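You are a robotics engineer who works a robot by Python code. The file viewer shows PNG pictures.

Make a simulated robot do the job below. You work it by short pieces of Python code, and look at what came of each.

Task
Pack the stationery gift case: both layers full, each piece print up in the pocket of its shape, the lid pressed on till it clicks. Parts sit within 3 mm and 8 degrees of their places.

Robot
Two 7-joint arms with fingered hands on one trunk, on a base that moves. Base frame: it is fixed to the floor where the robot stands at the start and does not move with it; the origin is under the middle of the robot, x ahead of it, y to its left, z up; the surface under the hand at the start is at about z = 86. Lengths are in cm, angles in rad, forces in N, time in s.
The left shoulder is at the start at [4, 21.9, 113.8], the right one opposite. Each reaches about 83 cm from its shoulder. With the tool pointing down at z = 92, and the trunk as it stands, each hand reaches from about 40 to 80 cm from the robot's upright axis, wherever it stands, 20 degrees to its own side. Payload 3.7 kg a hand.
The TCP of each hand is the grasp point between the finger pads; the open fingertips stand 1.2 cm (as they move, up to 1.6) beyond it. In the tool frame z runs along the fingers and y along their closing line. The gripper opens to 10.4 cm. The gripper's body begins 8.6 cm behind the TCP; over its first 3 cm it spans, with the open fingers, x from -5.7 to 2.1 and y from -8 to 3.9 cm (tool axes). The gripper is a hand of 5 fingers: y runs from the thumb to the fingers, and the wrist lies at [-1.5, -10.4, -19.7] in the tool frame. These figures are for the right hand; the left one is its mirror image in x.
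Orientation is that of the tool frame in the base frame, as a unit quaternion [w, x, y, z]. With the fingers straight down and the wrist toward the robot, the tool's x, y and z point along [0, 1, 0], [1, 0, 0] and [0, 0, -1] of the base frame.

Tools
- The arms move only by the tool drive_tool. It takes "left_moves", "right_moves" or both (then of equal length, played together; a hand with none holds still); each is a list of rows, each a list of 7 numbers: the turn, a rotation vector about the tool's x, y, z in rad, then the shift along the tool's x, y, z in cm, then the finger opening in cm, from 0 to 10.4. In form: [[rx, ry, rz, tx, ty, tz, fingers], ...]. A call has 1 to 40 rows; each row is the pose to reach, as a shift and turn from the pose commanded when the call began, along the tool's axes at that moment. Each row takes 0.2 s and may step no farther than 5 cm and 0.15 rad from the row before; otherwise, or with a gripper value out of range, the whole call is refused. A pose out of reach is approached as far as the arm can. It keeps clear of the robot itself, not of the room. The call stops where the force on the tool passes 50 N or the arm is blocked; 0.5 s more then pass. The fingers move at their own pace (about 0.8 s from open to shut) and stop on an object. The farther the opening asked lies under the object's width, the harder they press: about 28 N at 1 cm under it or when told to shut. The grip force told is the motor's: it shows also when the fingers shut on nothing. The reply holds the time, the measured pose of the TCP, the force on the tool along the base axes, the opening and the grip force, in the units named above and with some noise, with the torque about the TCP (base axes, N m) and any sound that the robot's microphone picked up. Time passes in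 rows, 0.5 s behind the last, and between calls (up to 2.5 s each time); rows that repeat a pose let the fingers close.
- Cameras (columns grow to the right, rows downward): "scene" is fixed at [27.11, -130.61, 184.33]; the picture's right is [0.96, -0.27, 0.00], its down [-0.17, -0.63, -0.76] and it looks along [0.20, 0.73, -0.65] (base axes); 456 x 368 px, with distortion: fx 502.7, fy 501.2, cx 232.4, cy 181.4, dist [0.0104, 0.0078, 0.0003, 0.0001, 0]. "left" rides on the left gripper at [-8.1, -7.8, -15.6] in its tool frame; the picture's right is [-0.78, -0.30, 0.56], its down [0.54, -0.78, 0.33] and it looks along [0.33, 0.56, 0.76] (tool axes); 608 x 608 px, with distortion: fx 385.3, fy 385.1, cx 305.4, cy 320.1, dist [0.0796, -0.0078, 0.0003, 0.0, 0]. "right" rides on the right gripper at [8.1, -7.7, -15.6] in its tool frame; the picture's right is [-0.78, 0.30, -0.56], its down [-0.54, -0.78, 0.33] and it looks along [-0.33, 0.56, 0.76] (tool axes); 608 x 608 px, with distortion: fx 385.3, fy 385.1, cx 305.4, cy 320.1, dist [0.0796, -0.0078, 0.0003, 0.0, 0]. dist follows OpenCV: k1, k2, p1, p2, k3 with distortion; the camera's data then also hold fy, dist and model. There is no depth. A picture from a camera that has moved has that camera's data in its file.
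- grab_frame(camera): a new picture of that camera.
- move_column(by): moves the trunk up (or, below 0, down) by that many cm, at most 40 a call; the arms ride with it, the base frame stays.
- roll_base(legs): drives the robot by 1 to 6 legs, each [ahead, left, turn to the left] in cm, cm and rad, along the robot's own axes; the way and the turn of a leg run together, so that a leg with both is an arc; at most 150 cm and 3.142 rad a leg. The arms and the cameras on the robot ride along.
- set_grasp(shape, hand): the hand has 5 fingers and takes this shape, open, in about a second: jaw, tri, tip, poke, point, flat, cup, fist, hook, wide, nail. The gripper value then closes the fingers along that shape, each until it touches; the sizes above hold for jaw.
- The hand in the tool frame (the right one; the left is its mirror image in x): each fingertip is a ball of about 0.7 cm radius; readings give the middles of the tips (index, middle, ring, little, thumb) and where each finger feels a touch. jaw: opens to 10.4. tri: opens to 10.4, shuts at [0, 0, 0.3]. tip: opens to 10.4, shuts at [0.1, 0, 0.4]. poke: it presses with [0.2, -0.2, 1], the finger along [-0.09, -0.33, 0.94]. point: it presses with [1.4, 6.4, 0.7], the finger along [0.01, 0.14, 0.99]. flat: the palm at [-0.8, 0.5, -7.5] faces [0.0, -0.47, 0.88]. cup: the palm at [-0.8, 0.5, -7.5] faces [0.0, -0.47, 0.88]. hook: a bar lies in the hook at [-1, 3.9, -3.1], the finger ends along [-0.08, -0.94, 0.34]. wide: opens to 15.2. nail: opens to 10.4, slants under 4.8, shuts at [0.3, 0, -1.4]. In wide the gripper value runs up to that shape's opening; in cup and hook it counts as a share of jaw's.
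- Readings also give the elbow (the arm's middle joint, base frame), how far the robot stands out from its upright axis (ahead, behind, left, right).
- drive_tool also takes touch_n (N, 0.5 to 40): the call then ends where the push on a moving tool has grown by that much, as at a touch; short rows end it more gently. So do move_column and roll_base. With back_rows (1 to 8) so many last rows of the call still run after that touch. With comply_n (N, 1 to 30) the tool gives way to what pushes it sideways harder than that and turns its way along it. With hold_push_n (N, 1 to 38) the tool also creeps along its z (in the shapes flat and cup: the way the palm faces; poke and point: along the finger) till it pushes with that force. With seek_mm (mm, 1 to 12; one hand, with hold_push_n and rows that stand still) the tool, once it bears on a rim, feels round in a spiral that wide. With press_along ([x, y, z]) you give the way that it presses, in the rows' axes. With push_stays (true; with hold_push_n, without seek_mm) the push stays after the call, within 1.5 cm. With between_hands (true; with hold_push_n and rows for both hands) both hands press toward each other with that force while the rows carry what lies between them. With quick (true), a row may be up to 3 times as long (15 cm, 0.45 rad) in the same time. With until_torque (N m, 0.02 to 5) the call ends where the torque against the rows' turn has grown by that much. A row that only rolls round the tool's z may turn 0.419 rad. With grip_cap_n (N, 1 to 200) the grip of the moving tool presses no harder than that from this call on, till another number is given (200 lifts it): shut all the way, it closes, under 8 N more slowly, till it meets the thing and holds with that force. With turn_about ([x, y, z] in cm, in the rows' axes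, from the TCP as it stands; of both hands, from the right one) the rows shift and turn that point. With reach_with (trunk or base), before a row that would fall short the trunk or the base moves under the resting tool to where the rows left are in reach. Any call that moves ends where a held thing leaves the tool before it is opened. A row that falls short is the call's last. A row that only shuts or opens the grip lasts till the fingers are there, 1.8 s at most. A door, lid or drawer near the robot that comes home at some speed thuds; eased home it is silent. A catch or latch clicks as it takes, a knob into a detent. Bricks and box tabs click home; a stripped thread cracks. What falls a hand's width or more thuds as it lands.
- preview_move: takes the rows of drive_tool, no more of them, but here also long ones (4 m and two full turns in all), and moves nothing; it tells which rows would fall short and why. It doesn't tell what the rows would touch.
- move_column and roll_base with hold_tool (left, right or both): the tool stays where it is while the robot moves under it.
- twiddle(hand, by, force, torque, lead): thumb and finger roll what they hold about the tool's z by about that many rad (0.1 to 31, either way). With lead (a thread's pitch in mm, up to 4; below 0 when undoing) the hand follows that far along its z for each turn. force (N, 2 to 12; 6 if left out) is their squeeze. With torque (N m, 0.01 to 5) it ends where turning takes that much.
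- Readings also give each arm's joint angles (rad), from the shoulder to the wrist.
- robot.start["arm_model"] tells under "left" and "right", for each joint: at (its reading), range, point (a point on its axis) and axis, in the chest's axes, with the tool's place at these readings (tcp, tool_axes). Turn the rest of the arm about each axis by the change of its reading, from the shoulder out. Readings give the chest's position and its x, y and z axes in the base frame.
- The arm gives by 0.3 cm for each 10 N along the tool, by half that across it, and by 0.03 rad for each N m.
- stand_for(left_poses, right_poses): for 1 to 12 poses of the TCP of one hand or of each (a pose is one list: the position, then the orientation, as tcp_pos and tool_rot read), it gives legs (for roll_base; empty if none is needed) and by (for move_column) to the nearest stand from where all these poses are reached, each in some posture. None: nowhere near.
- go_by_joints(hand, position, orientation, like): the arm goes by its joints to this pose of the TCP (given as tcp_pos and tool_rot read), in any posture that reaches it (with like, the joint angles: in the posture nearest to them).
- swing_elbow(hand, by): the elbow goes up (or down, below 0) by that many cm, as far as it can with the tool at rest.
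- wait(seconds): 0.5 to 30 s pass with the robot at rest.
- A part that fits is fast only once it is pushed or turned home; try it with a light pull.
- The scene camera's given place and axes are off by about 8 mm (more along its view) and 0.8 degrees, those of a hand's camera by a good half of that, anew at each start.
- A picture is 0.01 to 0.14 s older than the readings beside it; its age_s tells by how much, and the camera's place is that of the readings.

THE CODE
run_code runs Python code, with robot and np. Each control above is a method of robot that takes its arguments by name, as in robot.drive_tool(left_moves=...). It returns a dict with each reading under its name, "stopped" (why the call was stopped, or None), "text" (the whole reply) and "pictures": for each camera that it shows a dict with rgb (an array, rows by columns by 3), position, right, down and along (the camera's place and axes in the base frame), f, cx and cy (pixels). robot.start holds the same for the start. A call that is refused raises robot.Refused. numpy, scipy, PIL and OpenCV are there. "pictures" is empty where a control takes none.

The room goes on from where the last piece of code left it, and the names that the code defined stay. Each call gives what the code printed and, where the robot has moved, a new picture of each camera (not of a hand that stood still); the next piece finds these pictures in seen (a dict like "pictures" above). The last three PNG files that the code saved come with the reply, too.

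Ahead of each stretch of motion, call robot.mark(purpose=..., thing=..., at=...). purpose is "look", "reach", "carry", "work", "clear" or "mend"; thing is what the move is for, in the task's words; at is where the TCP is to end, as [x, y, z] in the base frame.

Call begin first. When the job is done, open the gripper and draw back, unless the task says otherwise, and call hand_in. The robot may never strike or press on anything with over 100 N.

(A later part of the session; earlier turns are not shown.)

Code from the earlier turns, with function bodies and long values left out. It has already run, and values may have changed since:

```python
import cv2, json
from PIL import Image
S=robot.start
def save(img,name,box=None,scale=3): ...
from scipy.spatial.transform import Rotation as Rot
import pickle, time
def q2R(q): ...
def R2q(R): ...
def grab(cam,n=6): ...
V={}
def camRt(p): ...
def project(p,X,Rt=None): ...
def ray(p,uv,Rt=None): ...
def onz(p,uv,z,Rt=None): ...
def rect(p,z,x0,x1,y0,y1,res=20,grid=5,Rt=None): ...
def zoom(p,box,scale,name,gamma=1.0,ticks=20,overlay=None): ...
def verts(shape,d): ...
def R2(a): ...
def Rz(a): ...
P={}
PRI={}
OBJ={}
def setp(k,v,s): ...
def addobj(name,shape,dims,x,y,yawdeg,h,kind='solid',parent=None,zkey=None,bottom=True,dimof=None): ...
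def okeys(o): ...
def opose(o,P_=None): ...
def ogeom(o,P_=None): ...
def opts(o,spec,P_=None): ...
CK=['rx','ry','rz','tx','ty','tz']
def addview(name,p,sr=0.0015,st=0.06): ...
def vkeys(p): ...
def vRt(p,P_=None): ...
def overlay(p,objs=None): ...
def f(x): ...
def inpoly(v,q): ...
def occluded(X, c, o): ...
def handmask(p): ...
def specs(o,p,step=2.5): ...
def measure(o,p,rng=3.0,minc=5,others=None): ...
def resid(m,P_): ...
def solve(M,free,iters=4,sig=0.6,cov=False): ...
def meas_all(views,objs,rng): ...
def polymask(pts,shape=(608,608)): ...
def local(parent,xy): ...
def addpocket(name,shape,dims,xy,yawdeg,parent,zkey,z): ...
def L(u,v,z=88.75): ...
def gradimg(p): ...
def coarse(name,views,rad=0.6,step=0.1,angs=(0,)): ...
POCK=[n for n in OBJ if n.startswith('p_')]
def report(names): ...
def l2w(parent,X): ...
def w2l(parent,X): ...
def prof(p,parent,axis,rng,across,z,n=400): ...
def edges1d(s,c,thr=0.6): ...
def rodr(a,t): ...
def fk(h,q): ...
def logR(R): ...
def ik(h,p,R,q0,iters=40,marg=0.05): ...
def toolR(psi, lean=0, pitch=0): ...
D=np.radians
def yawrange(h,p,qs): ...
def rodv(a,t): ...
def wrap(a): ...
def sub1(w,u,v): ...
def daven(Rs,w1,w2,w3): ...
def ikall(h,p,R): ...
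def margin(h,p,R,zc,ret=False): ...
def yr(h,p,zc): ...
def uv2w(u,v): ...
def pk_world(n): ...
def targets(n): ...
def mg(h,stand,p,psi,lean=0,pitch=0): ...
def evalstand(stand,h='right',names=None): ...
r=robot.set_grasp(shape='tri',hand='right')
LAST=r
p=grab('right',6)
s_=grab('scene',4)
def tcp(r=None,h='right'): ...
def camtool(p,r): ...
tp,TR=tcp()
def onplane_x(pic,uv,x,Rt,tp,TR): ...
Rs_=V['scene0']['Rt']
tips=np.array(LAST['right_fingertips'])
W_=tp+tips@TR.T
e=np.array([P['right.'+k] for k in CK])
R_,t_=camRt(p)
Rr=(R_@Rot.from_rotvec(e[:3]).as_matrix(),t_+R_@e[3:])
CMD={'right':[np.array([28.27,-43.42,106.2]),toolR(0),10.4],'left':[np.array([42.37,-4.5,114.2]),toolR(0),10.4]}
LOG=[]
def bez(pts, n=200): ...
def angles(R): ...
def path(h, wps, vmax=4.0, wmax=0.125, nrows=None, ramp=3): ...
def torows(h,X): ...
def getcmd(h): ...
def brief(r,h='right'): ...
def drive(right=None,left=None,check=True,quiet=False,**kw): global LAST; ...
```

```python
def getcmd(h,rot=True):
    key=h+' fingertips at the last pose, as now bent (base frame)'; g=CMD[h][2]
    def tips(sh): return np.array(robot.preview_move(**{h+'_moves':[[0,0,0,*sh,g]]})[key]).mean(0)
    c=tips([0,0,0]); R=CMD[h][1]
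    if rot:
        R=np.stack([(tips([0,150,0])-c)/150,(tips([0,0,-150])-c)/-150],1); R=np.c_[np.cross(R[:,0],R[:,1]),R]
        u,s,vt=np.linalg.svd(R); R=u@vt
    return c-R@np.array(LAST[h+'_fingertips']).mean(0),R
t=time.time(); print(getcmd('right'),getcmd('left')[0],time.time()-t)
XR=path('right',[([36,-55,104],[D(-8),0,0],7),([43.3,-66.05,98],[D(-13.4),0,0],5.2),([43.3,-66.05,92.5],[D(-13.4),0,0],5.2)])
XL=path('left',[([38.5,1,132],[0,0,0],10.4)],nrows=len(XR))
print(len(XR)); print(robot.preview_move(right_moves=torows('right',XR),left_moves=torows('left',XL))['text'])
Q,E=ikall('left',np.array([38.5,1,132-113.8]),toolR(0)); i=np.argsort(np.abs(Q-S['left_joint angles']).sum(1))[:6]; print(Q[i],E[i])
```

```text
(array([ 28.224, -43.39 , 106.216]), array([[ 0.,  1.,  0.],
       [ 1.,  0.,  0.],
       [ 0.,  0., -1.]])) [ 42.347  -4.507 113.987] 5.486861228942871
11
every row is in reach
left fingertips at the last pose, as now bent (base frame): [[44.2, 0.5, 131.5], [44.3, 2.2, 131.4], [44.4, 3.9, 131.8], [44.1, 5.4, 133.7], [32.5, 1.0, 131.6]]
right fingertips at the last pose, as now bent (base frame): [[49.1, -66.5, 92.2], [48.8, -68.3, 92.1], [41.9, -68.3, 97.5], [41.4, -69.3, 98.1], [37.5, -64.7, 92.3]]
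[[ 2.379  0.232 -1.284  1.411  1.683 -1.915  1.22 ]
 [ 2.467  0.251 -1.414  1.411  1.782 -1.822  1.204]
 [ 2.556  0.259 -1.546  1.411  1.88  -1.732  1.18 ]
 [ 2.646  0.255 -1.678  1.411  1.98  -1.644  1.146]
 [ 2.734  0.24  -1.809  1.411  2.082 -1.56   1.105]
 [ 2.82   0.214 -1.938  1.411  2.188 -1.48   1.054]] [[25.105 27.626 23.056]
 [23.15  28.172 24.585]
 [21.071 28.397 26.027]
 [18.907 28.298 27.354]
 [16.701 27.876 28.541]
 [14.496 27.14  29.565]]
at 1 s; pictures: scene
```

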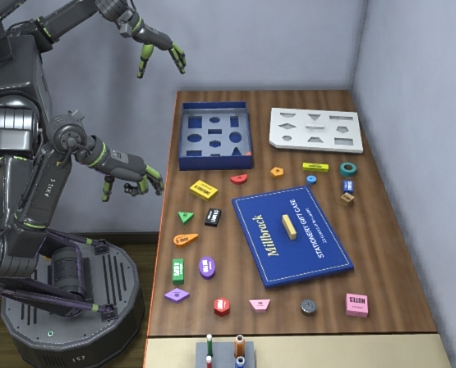

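```python
CMD['right'][0]=np.array([28.23,-43.4,106.2]); CMD['left'][0]=np.array([42.35,-4.5,114.0])
XR=path('right',[([36,-55,104],[D(-8),0,0],7),([43.3,-66.05,98],[D(-13.4),0,0],5.2),([43.3,-66.05,92.5],[D(-13.4),0,0],5.2)])
XL=path('left',[([38.5,1,132],[0,0,0],10.4)],nrows=len(XR))
robot.mark(purpose='reach',thing='hexagonal pins box',at=[43.3,-66.1,88.0])
r=drive(XR,XL); print(r['text'])
p1=grab('right',6); l1=grab('left',8); s1=grab('scene',4)
addview('r1',p1); p1['r']=LAST; addview('l1',l1); l1['r']=LAST
print(camtool(p1,LAST))
zoom(p1,(0,0,608,608),2.3,'a.png',0.8,50,overlay(p1));
```

```text
right t 4.2 tcp [ 43.32 -66.3   92.34] ang [-13.65  -0.16  -0.02] cmd-meas [-0.02  0.25  0.16] F [-0.2, 1.5, 0.0] T [0.03, 0.04, -0.02] w 5.13 gf 0.1 stop None
    left joints allow a turn about the tool's z of: [2.094, -1.047]
    right joints allow a turn about the tool's z of: [2.094, -0.698]
left t 4.2 tcp [ 38.5    0.91 131.9 ] ang [0.16 0.08 0.08] cmd-meas [0.   0.09 0.1 ] F [-0.2, -0.3, -0.4] T [0.03, -0.02, -0.03] w 10.35 gf 0.1 stop None
    left joints allow a turn about the tool's z of: [2.094, -1.047]
    right joints allow a turn about the tool's z of: [2.094, -0.698]
clock: 4.2
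left_tcp_pos: [38.5, 0.91, 131.9]
left_tool_rot: [-0.001, 0.706, 0.708, 0.0]
left_ft_force: [-0.2, -0.3, -0.4]
left_torque: [0.03, -0.02, -0.03]
left_grip_width: 10.35
left_grasp_force: 0.1
left_shape: jaw
left_fingertips: [[-0.62, 5.79, 0.32], [1.06, 5.84, 0.37], [2.8, 5.95, -0.06], [4.32, 5.65, -1.89], [0.04, -5.95, 0.19]]
left_joint angles: [2.499, 0.274, -1.456, 1.426, 1.82, -1.796, 1.197]
left_elbow: [22.22, 28.58, 138.63]
right_tcp_pos: [43.32, -66.3, 92.34]
right_tool_rot: [0.001, 0.786, 0.618, -0.001]
right_ft_force: [-0.2, 1.5, 0.0]
right_torque: [0.03, 0.04, -0.02]
right_grip_width: 5.13
right_grasp_force: 0.1
right_shape: tri
right_fingertips: [[0.79, 3.25, 0.44], [-0.93, 3.29, 0.34], [-2.51, -0.71, -5.45], [-3.77, -0.77, -6.12], [-0.04, -3.37, 0.39]]
right_joint angles: [-0.485, 1.543, 0.469, 1.257, 1.616, -0.904, -0.113]
right_elbow: [5.54, -53.39, 112.91]
left joints allow a turn about the tool's z of: [2.094, -1.047]
right joints allow a turn about the tool's z of: [2.094, -0.698]
trunk travel left (down, up): [-37.5, 9.6]
robot x, y, heading: [-0.43, -0.1, 0.0]
stands out: [49.7, 36.0, 34.9, 72.8]
chest position: [0.16, -0.29, 113.74]
chest axes: [[1.0, 0.0, -0.0008], [0.0, 1.0, 0.0025], [0.0008, -0.0025, 1.0]]
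(array([[-0.775, -0.537, -0.333],
       [ 0.299, -0.776,  0.555],
       [-0.556,  0.331,  0.762]]), array([  8.083,  -7.72 , -15.545]))
at 4 s; pictures: scene, right, left, a.png
```

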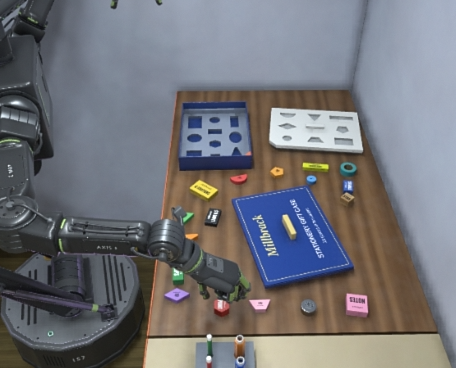

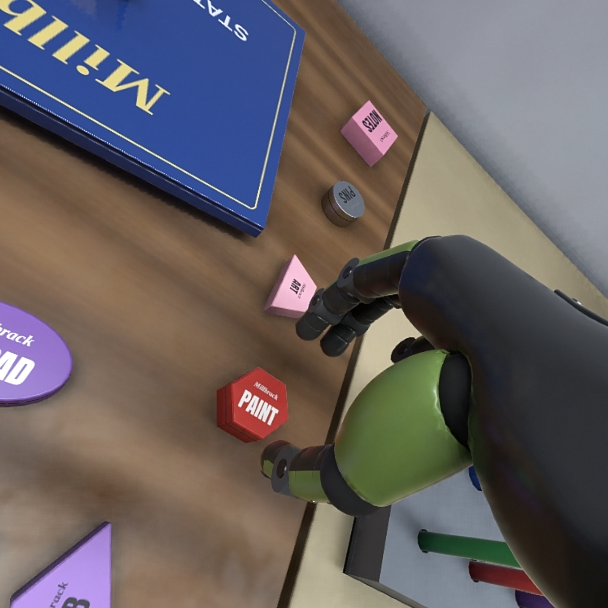

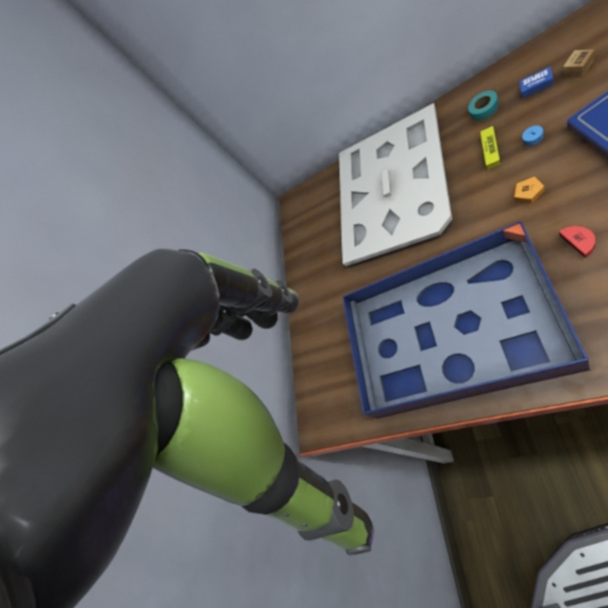

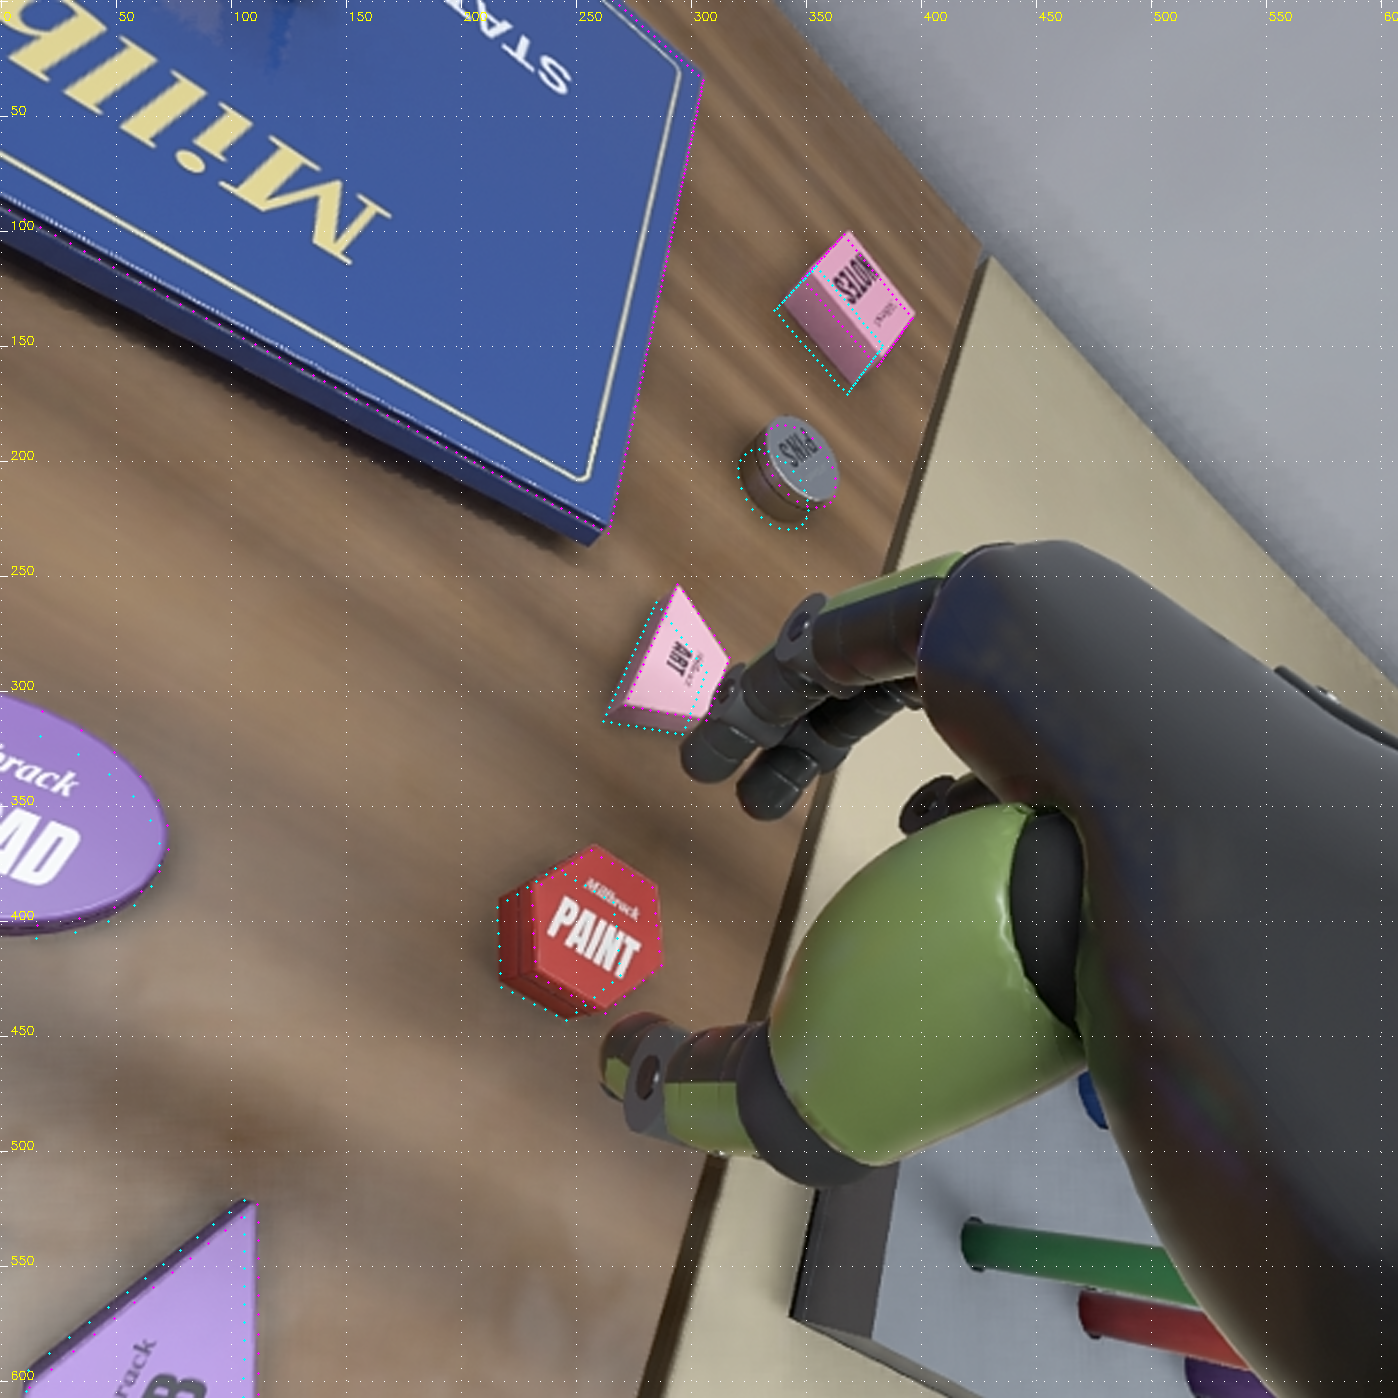

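```python
tp,TR=tcp()
for nm,uv,x in[('idxPIP',(347,272),1.65),('idxDIP',(316.5,300),1.55),('thIP',(281,467),0.8)]:
    print(nm,onplane_x(p1,uv,x,p1['Rt'],tp,TR))
def mkmask(p,r):
    tp,TR=tcp(r,'right'); T=np.array(r['right_fingertips']); Rt=vRt(p) if 'nom' in p else camRt(p); m=np.zeros((608,608),np.uint8)
    cv2.fillPoly(m,[np.array([(393,290),(400,255),(425,232),(465,230),(560,285),(608,305),(608,608),(545,608),(500,540),(468,472),(385,520),(345,515),(316,480),(328,440),(345,400),(385,362),(388,340),(412,330)],np.int32)],1)
    def caps(pts,rs):
        pts=np.array(pts,float)
        for i in range(len(pts)-1):
            for t in np.linspace(0,1,10):
                X=tp+TR@(pts[i]*(1-t)+pts[i+1]*t); rr=rs[i]*(1-t)+rs[i+1]*t; d=np.linalg.norm(X-Rt[1]); uv=project(p,X,Rt)
                cv2.circle(m,(int(round(uv[0]+1.5)),int(round(uv[1]))),int(rr/d*385*(1+((uv-[305,320])**2).sum()/385**2)+3.5),1,-1)
    for i in(0,1):
        t=T[i]; caps([t,[t[0],0.72*t[1]+1.35,-1.5],[t[0],0.2*t[1]+3.45+0.5*i,-3.7],[t[0],2.3,-8]],[0.72,0.8,0.9,1.0])
    t=T[4]; caps([t,[0,0.62*t[1]-1.7,-1.8],[0,-4.3,-5.5]],[0.75,0.9,1.1])
    return m>0
p1['mask']=mkmask(p1,p1['r']); l1['mask']=V['left0']['mask']
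im=zoom(p1,(200,200,608,608),3,None,0.7,0); ed=cv2.resize(p1['mask'][200:,200:].astype(np.uint8),None,fx=3,fy=3,interpolation=0); im[cv2.morphologyEx(ed,cv2.MORPH_GRADIENT,np.ones((3,3)))>0]=(255,255,0); Image.fromarray(im).save('a.png')
# case: fit its inner top edge only through separate rim objects
OBJ['case']['skip']=True
vs=['scene0','left0','right0','r1','l1']
P['notes.d0']=P['notes.d1']=4.6; PRI['notes.d0']=PRI['notes.d1']=(4.6,0.1); P['leads.d1']=3.3; PRI['leads.d1']=(3.3,0.1); PRI['leads.d0']=(5.5,0.1)
for n in['notes','sharp','leads']: print(coarse(n,vs,0.5,0.1,(-0.04,0,0.04)))
# the case frame is carried by its pockets, on their regular grid
P['case.x'],P['case.y']=l2w('case',[0.05,0.16,0])[:2]
for n in POCK:
    if OBJ[n]['parent']=='case':
        P[n+'.x']-=0.05; P[n+'.y']-=0.16
        PRI[n+'.x']=(P[n+'.x'],0.1); PRI[n+'.y']=(P[n+'.y'],0.1)
PRI['p_tape.y']=PRI['p_ink.y']=(0,0.01)
for n in('p_sharp','p_staples','p_hex','p_stamp'): PRI[n+'.x']=(0,0.01)
P['case.d0'],P['case.d1']=21.9,29.5; PRI['case.d0']=(21.9,0.2); PRI['case.d1']=(29.5,0.2); PRI['case.h']=(5.6,0.2)
FIT=[n for n in OBJ if n!='case']
def refit(vs,rngs=(3,2,2),objs=None,free=None):
    for rng in rngs:
        M=meas_all(vs,objs or FIT,rng); sd=solve(M,free or list(P),3,cov=True)
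    return M,sd
M,sd=refit(vs,(4,3,2,2))
report(OBJ); print('zt',P['zt'],sd['zt'],sd['hex.x'],sd['hex.y'])
for c in('scene','left','right'): print(c,np.array([P[c+'.'+k] for k in CK]))
for k in vs: print(k,np.array([P[k+'.v'+c] for c in CK]))
zoom(p1,(180,60,440,480),3.4,'b.png',0.8,0,overlay(p1))
zoom(l1,(320,30,608,440),3.4,'c.png',0.8,0,overlay(l1));
```

```text
idxPIP [[ 1.65   4.769 -3.29 ]]
idxDIP [[ 1.55   4.226 -0.948]]
thIP [[ 0.8   -4.086 -1.694]]
(np.float64(60.8942405506397), array([ 0.5, -0.3,  0. ]), -0.04)
(np.float64(49.84793206044612), array([ 0.3, -0. ,  0. ]), 0.04)
(np.float64(57.71755210265279), array([ 0.3, -0.1,  0. ]), 0)
crayons    x 48.42 y -26.64 a -53.3 h 1.60 dims [6.96 4.39]
leads      x 48.38 y -37.42 a -117.9 h 1.29 dims [5.53 3.34]
tri        x 41.14 y -35.47 a 7.7 h 1.28 dims [4.4  3.81]
drop       x 39.72 y -43.51 a 7.4 h 1.45 dims [6.45 3.36 0.66]
ink        x 42.77 y -53.91 a -98.7 h 1.51 dims [6.18 3.87]
clips      x 35.80 y -53.30 a -100.6 h 1.84 dims [6.35 2.54]
half       x 59.73 y -24.59 a -88.2 h 1.21 dims [5.16 2.55]
pent       x 71.45 y -24.48 a 16.2 h 1.24 dims [2.1]
blue       x 79.98 y -30.28 a 0.0 h 1.25 dims [2.79]
high       x 83.46 y -25.09 a -22.1 h 1.24 dims [7.69 2.  ]
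tape       x 92.28 y -28.87 a -0.0 h 1.74 dims [4.67]
staples    x 88.75 y -36.10 a -114.1 h 1.50 dims [4.38 2.34]
stamp      x 86.19 y -41.08 a 28.7 h 2.08 dims [2.86 2.92]
rhomb      x 34.13 y -59.96 a -11.4 h 1.33 dims [5.97 3.54]
hex        x 43.32 y -66.04 a 74.3 h 2.12 dims [1.97]
trap       x 51.91 y -67.80 a -103.4 h 1.27 dims [4.96 2.45 2.51]
sharp      x 62.29 y -71.30 a -0.0 h 1.67 dims [3.5]
notes      x 73.18 y -73.68 a -24.0 h 1.84 dims [4.64 4.58]
lid        x 65.73 y -48.93 a -0.6 h 2.51 dims [22.55 30.48]
case       x 57.70 y -2.97 a -13.5 h 5.60 dims [21.9 29.5]
tray       x 90.00 y -8.34 a -21.1 h 2.48 dims [29.15 21.33  2.56]
p_crayons  x -6.59 y 8.92 a 90.0 h 1.11 dims [7.09 4.52]
p_tape     x -6.59 y -0.00 a -0.0 h 1.11 dims [4.66]
p_notes    x -6.60 y -8.91 a -0.0 h 1.11 dims [4.74 4.75]
p_sharp    x 0.00 y 10.04 a 0.0 h 1.11 dims [3.53]
p_staples  x 0.00 y 3.35 a 0.0 h 1.11 dims [4.49 2.7 ]
p_hex      x -0.00 y -3.34 a 90.0 h 1.11 dims [2.06]
p_stamp    x -0.00 y -10.02 a 0.0 h 1.11 dims [2.91 2.93]
p_clips    x 6.60 y 8.91 a 90.0 h 1.11 dims [6.44 2.69]
p_ink      x 6.60 y 0.00 a 90.0 h 1.11 dims [6.21 4.02]
p_drop     x 6.60 y -8.55 a 90.0 h 1.11 dims [6.59 3.49 0.66]
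p_half     x -8.94 y 6.52 a -90.0 h 2.48 dims [5.36 2.74]
p_tri      x 0.02 y 6.71 a -90.0 h 2.48 dims [4.76 4.07]
p_high     x 8.93 y 6.70 a -0.0 h 2.48 dims [7.72 2.12]
p_rhomb    x -8.97 y 0.12 a -0.0 h 2.48 dims [6.19 3.8 ]
p_pent     x 8.92 y 0.08 a -90.0 h 2.48 dims [2.17]
p_blue     x -8.98 y -6.48 a -0.0 h 2.48 dims [2.86]
p_trap     x -0.06 y -6.38 a 90.0 h 2.48 dims [5.23 2.51 2.77]
p_leads    x 8.91 y -6.51 a -0.0 h 2.48 dims [5.72 3.55]
zt 86.22172106094652 0.23205163207167775 0.2049216811075245 0.2025819698052959
scene [-0.013  0.006  0.     0.245 -0.233 -0.079]
left [ 0.002 -0.002 -0.001 -0.029 -0.005 -0.153]
right [-0.002  0.001 -0.004 -0.04   0.138  0.285]
scene0 [-0.     0.     0.     0.001 -0.001 -0.   ]
left0 [ 0.    -0.     0.    -0.014  0.002 -0.022]
right0 [-0.     0.    -0.     0.035 -0.026 -0.013]
r1 [-0.    -0.    -0.    -0.036  0.03   0.022]
l1 [-0.    -0.    -0.     0.014 -0.002  0.018]
at 4 s; pictures: a.png, b.png, c.png
```

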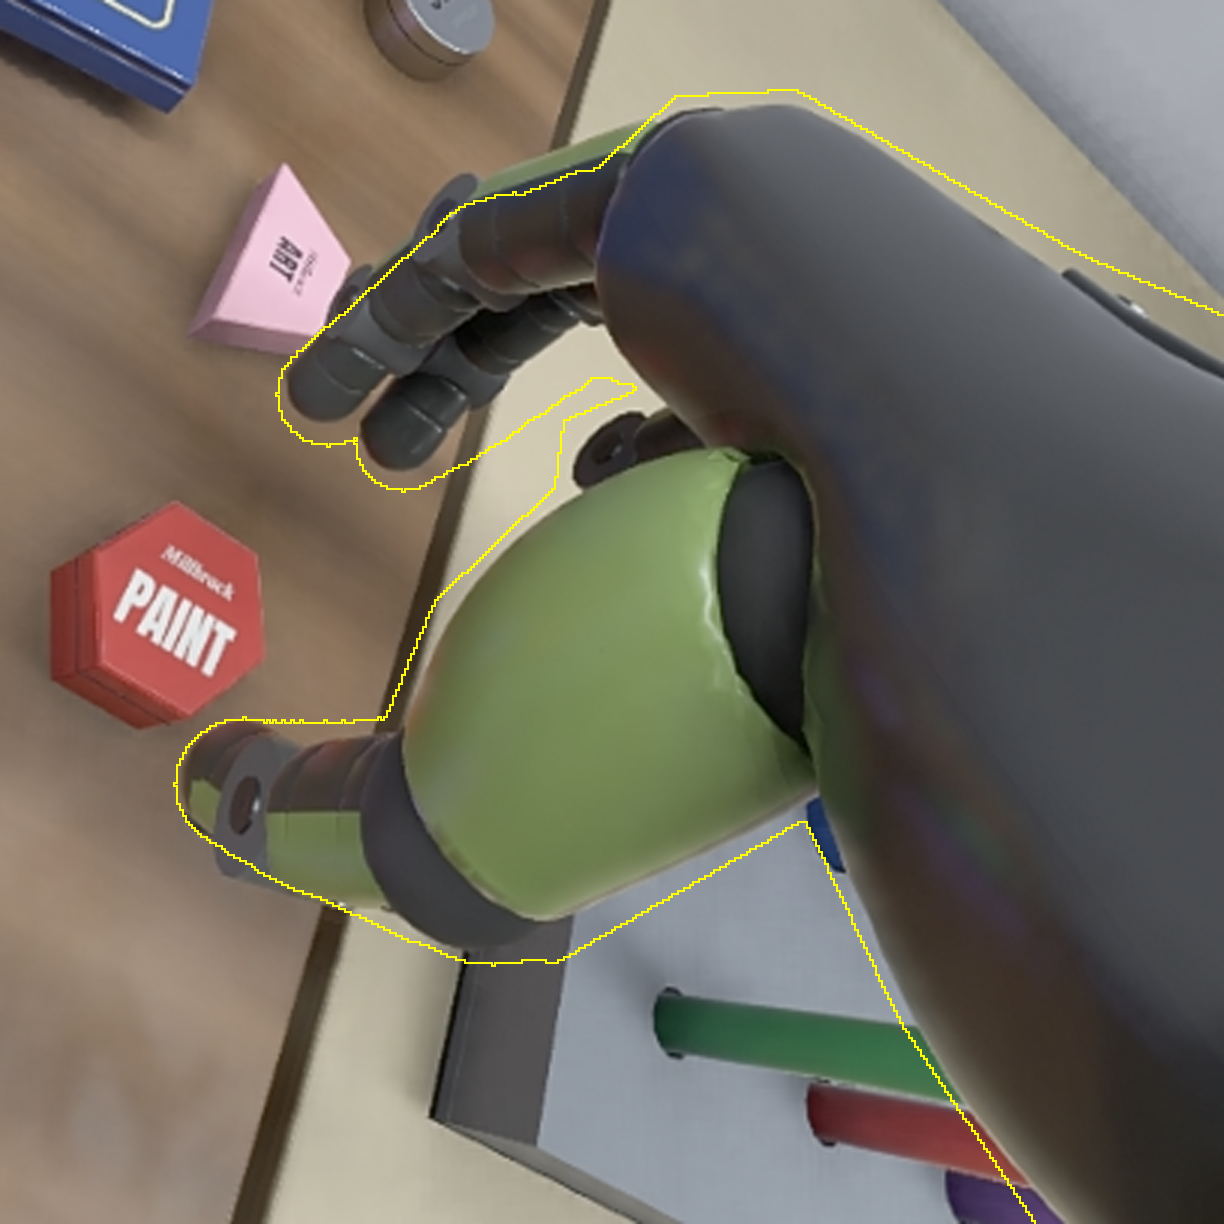

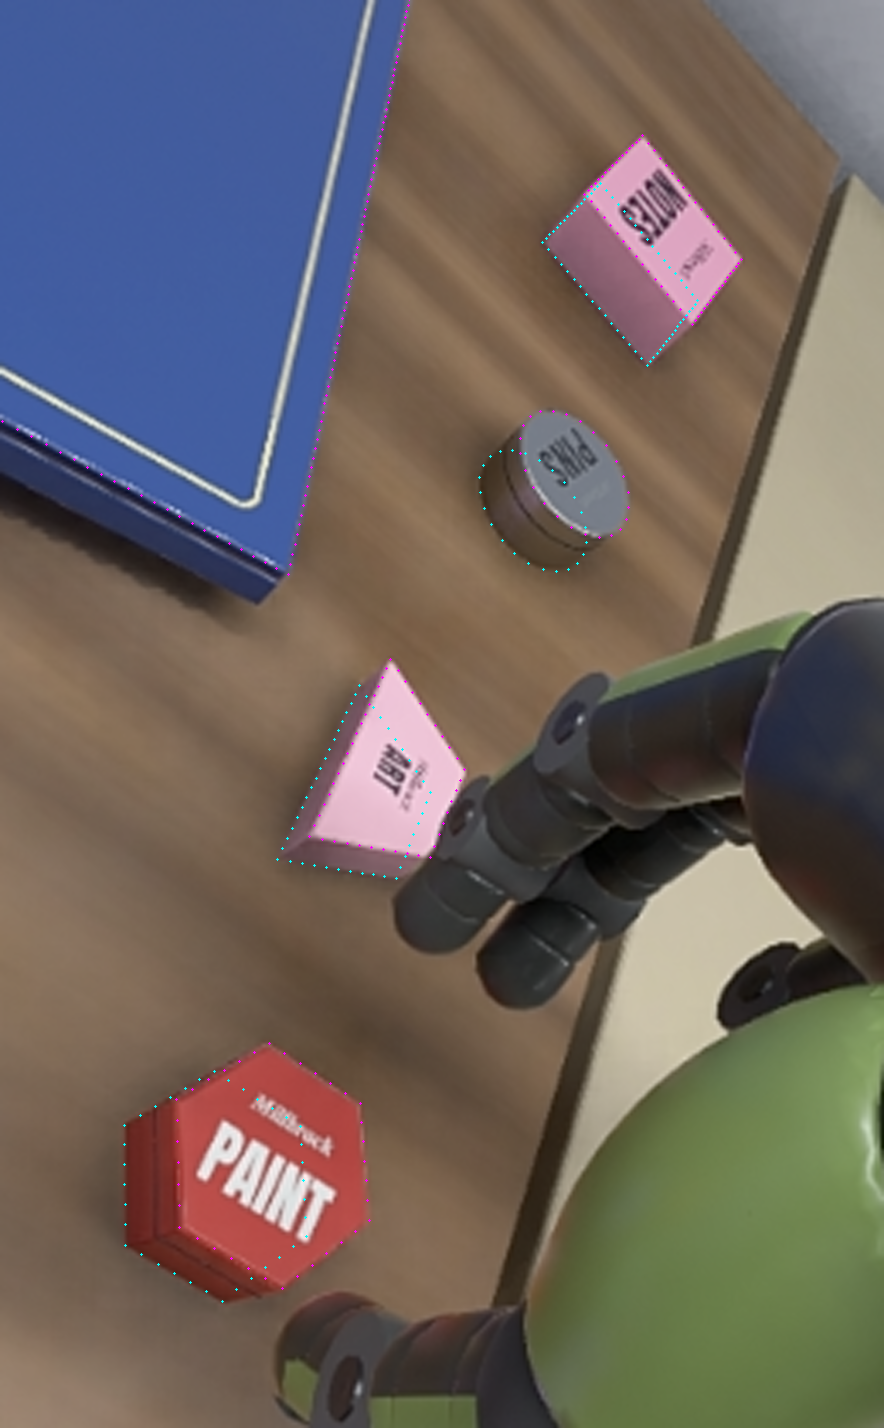

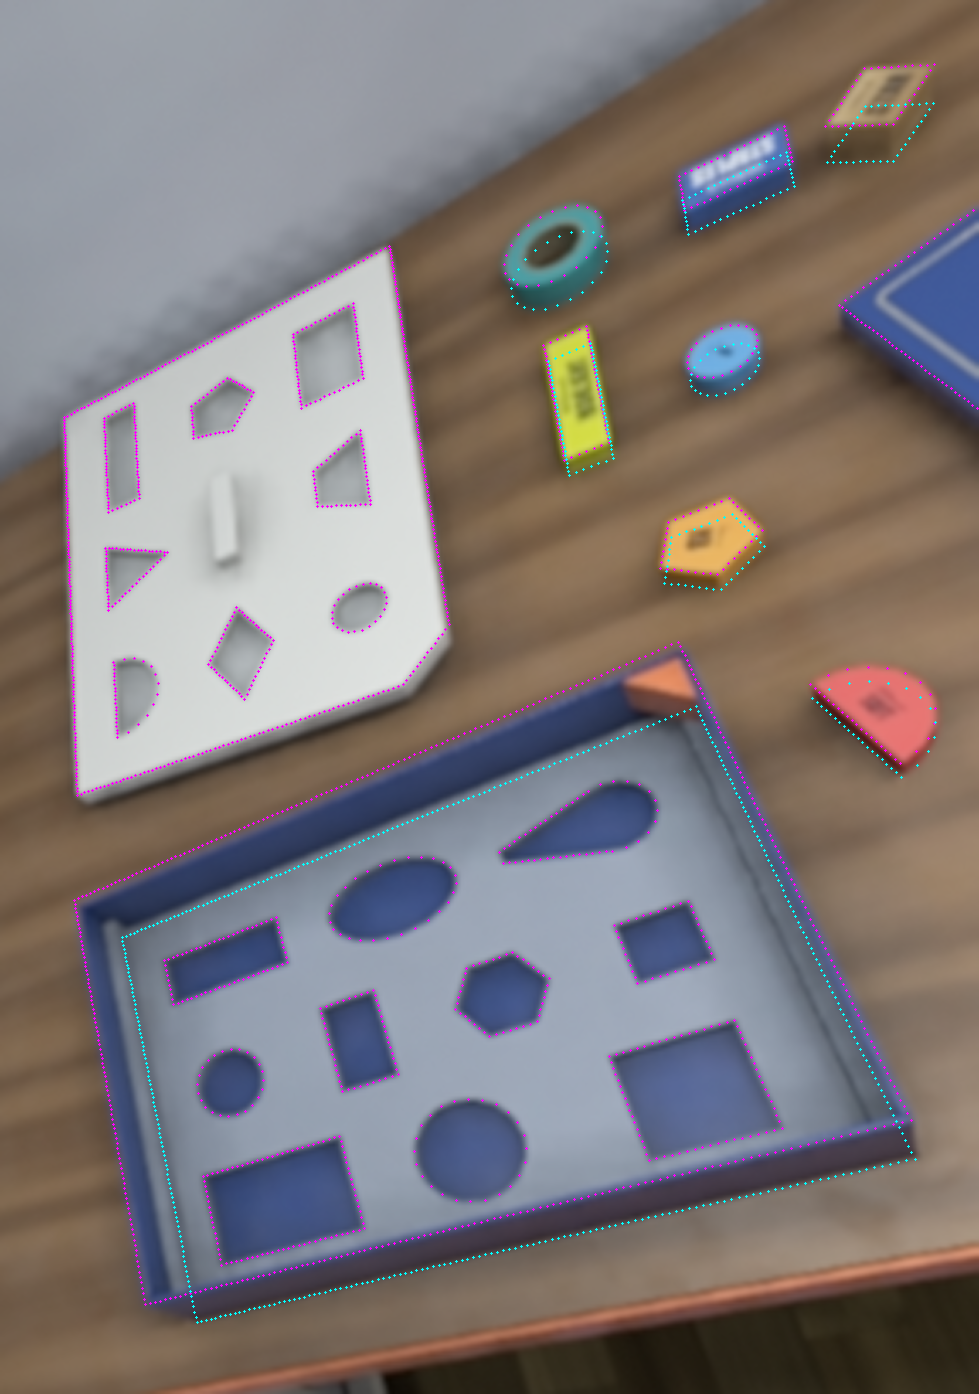

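```python
def off(h='right'):
    p_,R_=tcp(None,h); return CMD[h][0]-p_, angles(CMD[h][1])-angles(R_)
def hold(X,grips):
    return np.r_[X,[np.r_[X[-1,:6],g] for g in grips]]
def grasp_tcp(c,z,ang,gc=(-0.06,-0.05)):
    R=toolR(*ang); return np.r_[c,z]-R[:,0]*gc[0]-R[:,1]*gc[1]
ang=np.array([D(-15.7),0,0]); T=grasp_tcp([P['hex.x'],P['hex.y']],88.2,ang)
o_,oa=off(); print(T,o_,np.degrees(oa))
o_=o_*[1,0.6,1]
robot.mark(purpose='reach',thing='hexagonal paint pot',at=T.tolist())
X=path('right',[(T+o_+[0,0,1.5],ang,5.0),(T+o_,ang,4.8)],vmax=1.6,ramp=2)
r=drive(hold(X,[4.8]),touch_n=4)
p2=grab('right',5); addview('r2',p2); p2['r']=LAST; p2['mask']=mkmask(p2,LAST)
print(LAST['right_fingertips'])
zoom(p2,(220,250,420,520),5,'a.png',0.7,20,overlay(p2,['hex']));
```

```text
[ 43.386 -65.992  88.2  ] [-0.02  0.25  0.16] [0.247 0.161 0.019]
right t 7.0 tcp [ 43.24 -65.87  88.36] ang [-15.78  -0.02   0.16] cmd-meas [0.13 0.03 0.  ] F [0.3, -1.0, -0.2] T [-0.04, 0.0, 0.0] w 4.85 gf 0.1 stop None
    right joints allow a turn about the tool's z of: [1.92, -0.698]
[[0.74, 3.1, 0.38], [-0.87, 3.04, 0.41], [-2.51, -0.71, -5.45], [-3.77, -0.77, -6.12], [0.05, -3.16, 0.27]]
at 7 s; pictures: scene, right, a.png
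```

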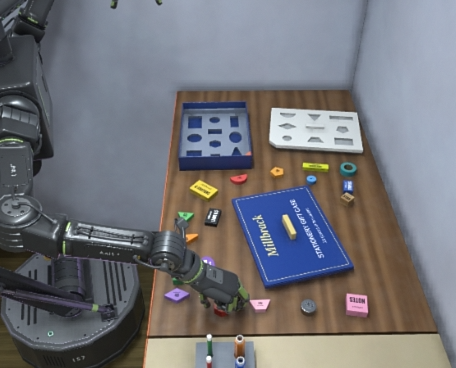

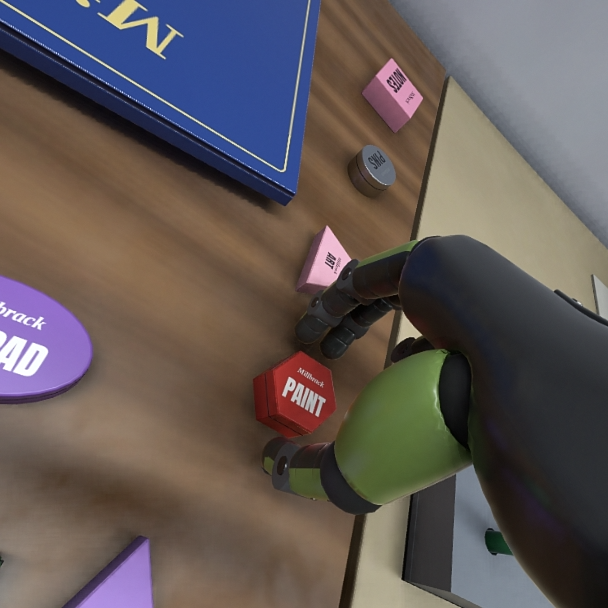

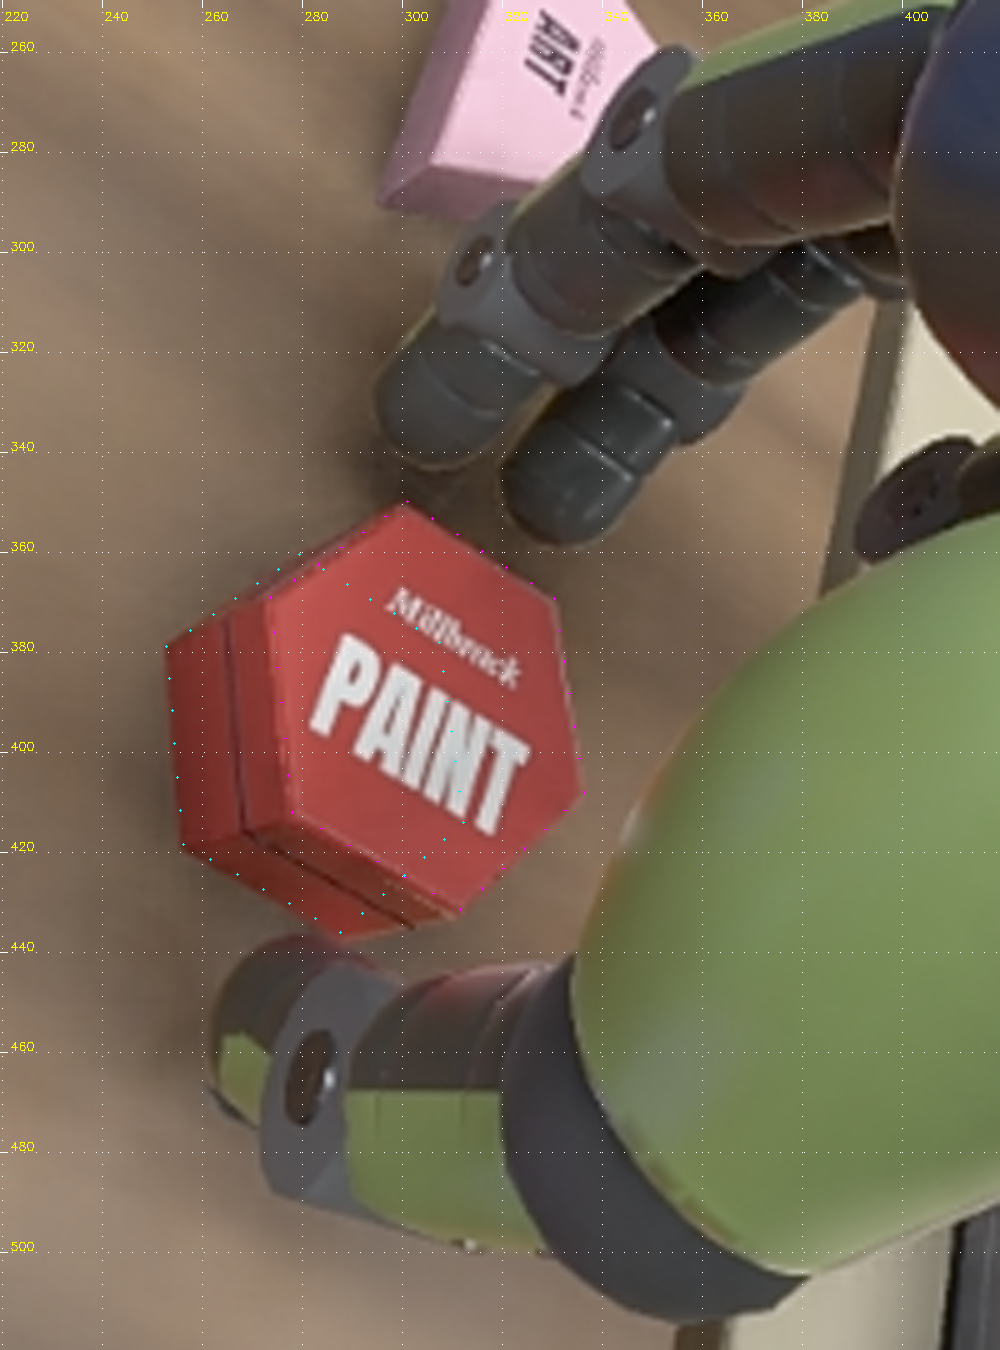

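```python
X=path('right',[(CMD['right'][0]+[0.1,-0.08,-0.15],None,4.8)],nrows=1)
r=drive(hold(X,[2.4,2.4]),grip_cap_n=10)
p3=grab('right',5); p3['r']=LAST; addview('r3',p3); p3['mask']=mkmask(p3,LAST)
print(r['text'])
zoom(p3,(220,250,420,520),5,'a.png',0.7,20,overlay(p3,['hex']));
```

```text
right t 8.6 tcp [ 43.47 -65.94  88.22] ang [-15.85  -0.02   0.16] cmd-meas [-0.    0.02 -0.01] F [0.8, 0.3, 0.5] T [0.02, -0.01, 0.0] w 3.13 gf 10.7 stop None
    right_mean force: [0.53, -0.22, 0.32]
    right_touch: [[0.94, 1.81, 0.47], [-0.8, 1.83, 0.33], -, -, [-0.01, -1.68, 0.26]]
    right joints allow a turn about the tool's z of: [1.92, -0.698]
clock: 8.6
left_tcp_pos: [38.51, 0.91, 131.9]
left_tool_rot: [-0.001, 0.706, 0.708, 0.0]
left_ft_force: [0.4, -1.7, 0.1]
left_mean force: [0.09, -0.04, 0.23]
left_torque: [0.01, 0.02, -0.01]
left_grip_width: 10.35
left_grasp_force: 0.1
left_shape: jaw
left_fingertips: [[-0.62, 5.79, 0.32], [1.06, 5.84, 0.37], [2.8, 5.95, -0.06], [4.32, 5.65, -1.89], [0.04, -5.95, 0.19]]
left_joint angles: [2.499, 0.274, -1.456, 1.424, 1.82, -1.796, 1.197]
left_elbow: [22.22, 28.58, 138.63]
right_tcp_pos: [43.47, -65.94, 88.22]
right_tool_rot: [-0.001, 0.798, 0.603, -0.001]
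right_ft_force: [0.8, 0.3, 0.5]
right_mean force: [0.53, -0.22, 0.32]
right_torque: [0.02, -0.01, 0.0]
right_grip_width: 3.13
right_grasp_force: 10.7
right_shape: tri
right_fingertips: [[0.93, 2.33, 0.41], [-0.82, 2.3, 0.29], [-2.51, -0.74, -6.41], [-3.62, -0.72, -6.82], [0.05, -2.14, 0.29]]
right_touch: [[0.94, 1.81, 0.47], [-0.8, 1.83, 0.33], -, -, [-0.01, -1.68, 0.26]]
right_joint angles: [-0.559, 1.583, 0.353, 1.26, 1.674, -0.731, -0.052]
right_elbow: [6.19, -53.66, 113.62]
right joints allow a turn about the tool's z of: [1.92, -0.698]
trunk travel left (down, up): [-37.5, 9.6]
robot x, y, heading: [-0.43, -0.1, 0.0]
stands out: [49.3, 36.0, 34.9, 72.7]
chest position: [0.17, -0.29, 113.74]
chest axes: [[1.0, 0.0, -0.0009], [0.0, 1.0, 0.0025], [0.0009, -0.0025, 1.0]]
at 9 s; pictures: scene, right, a.png
```

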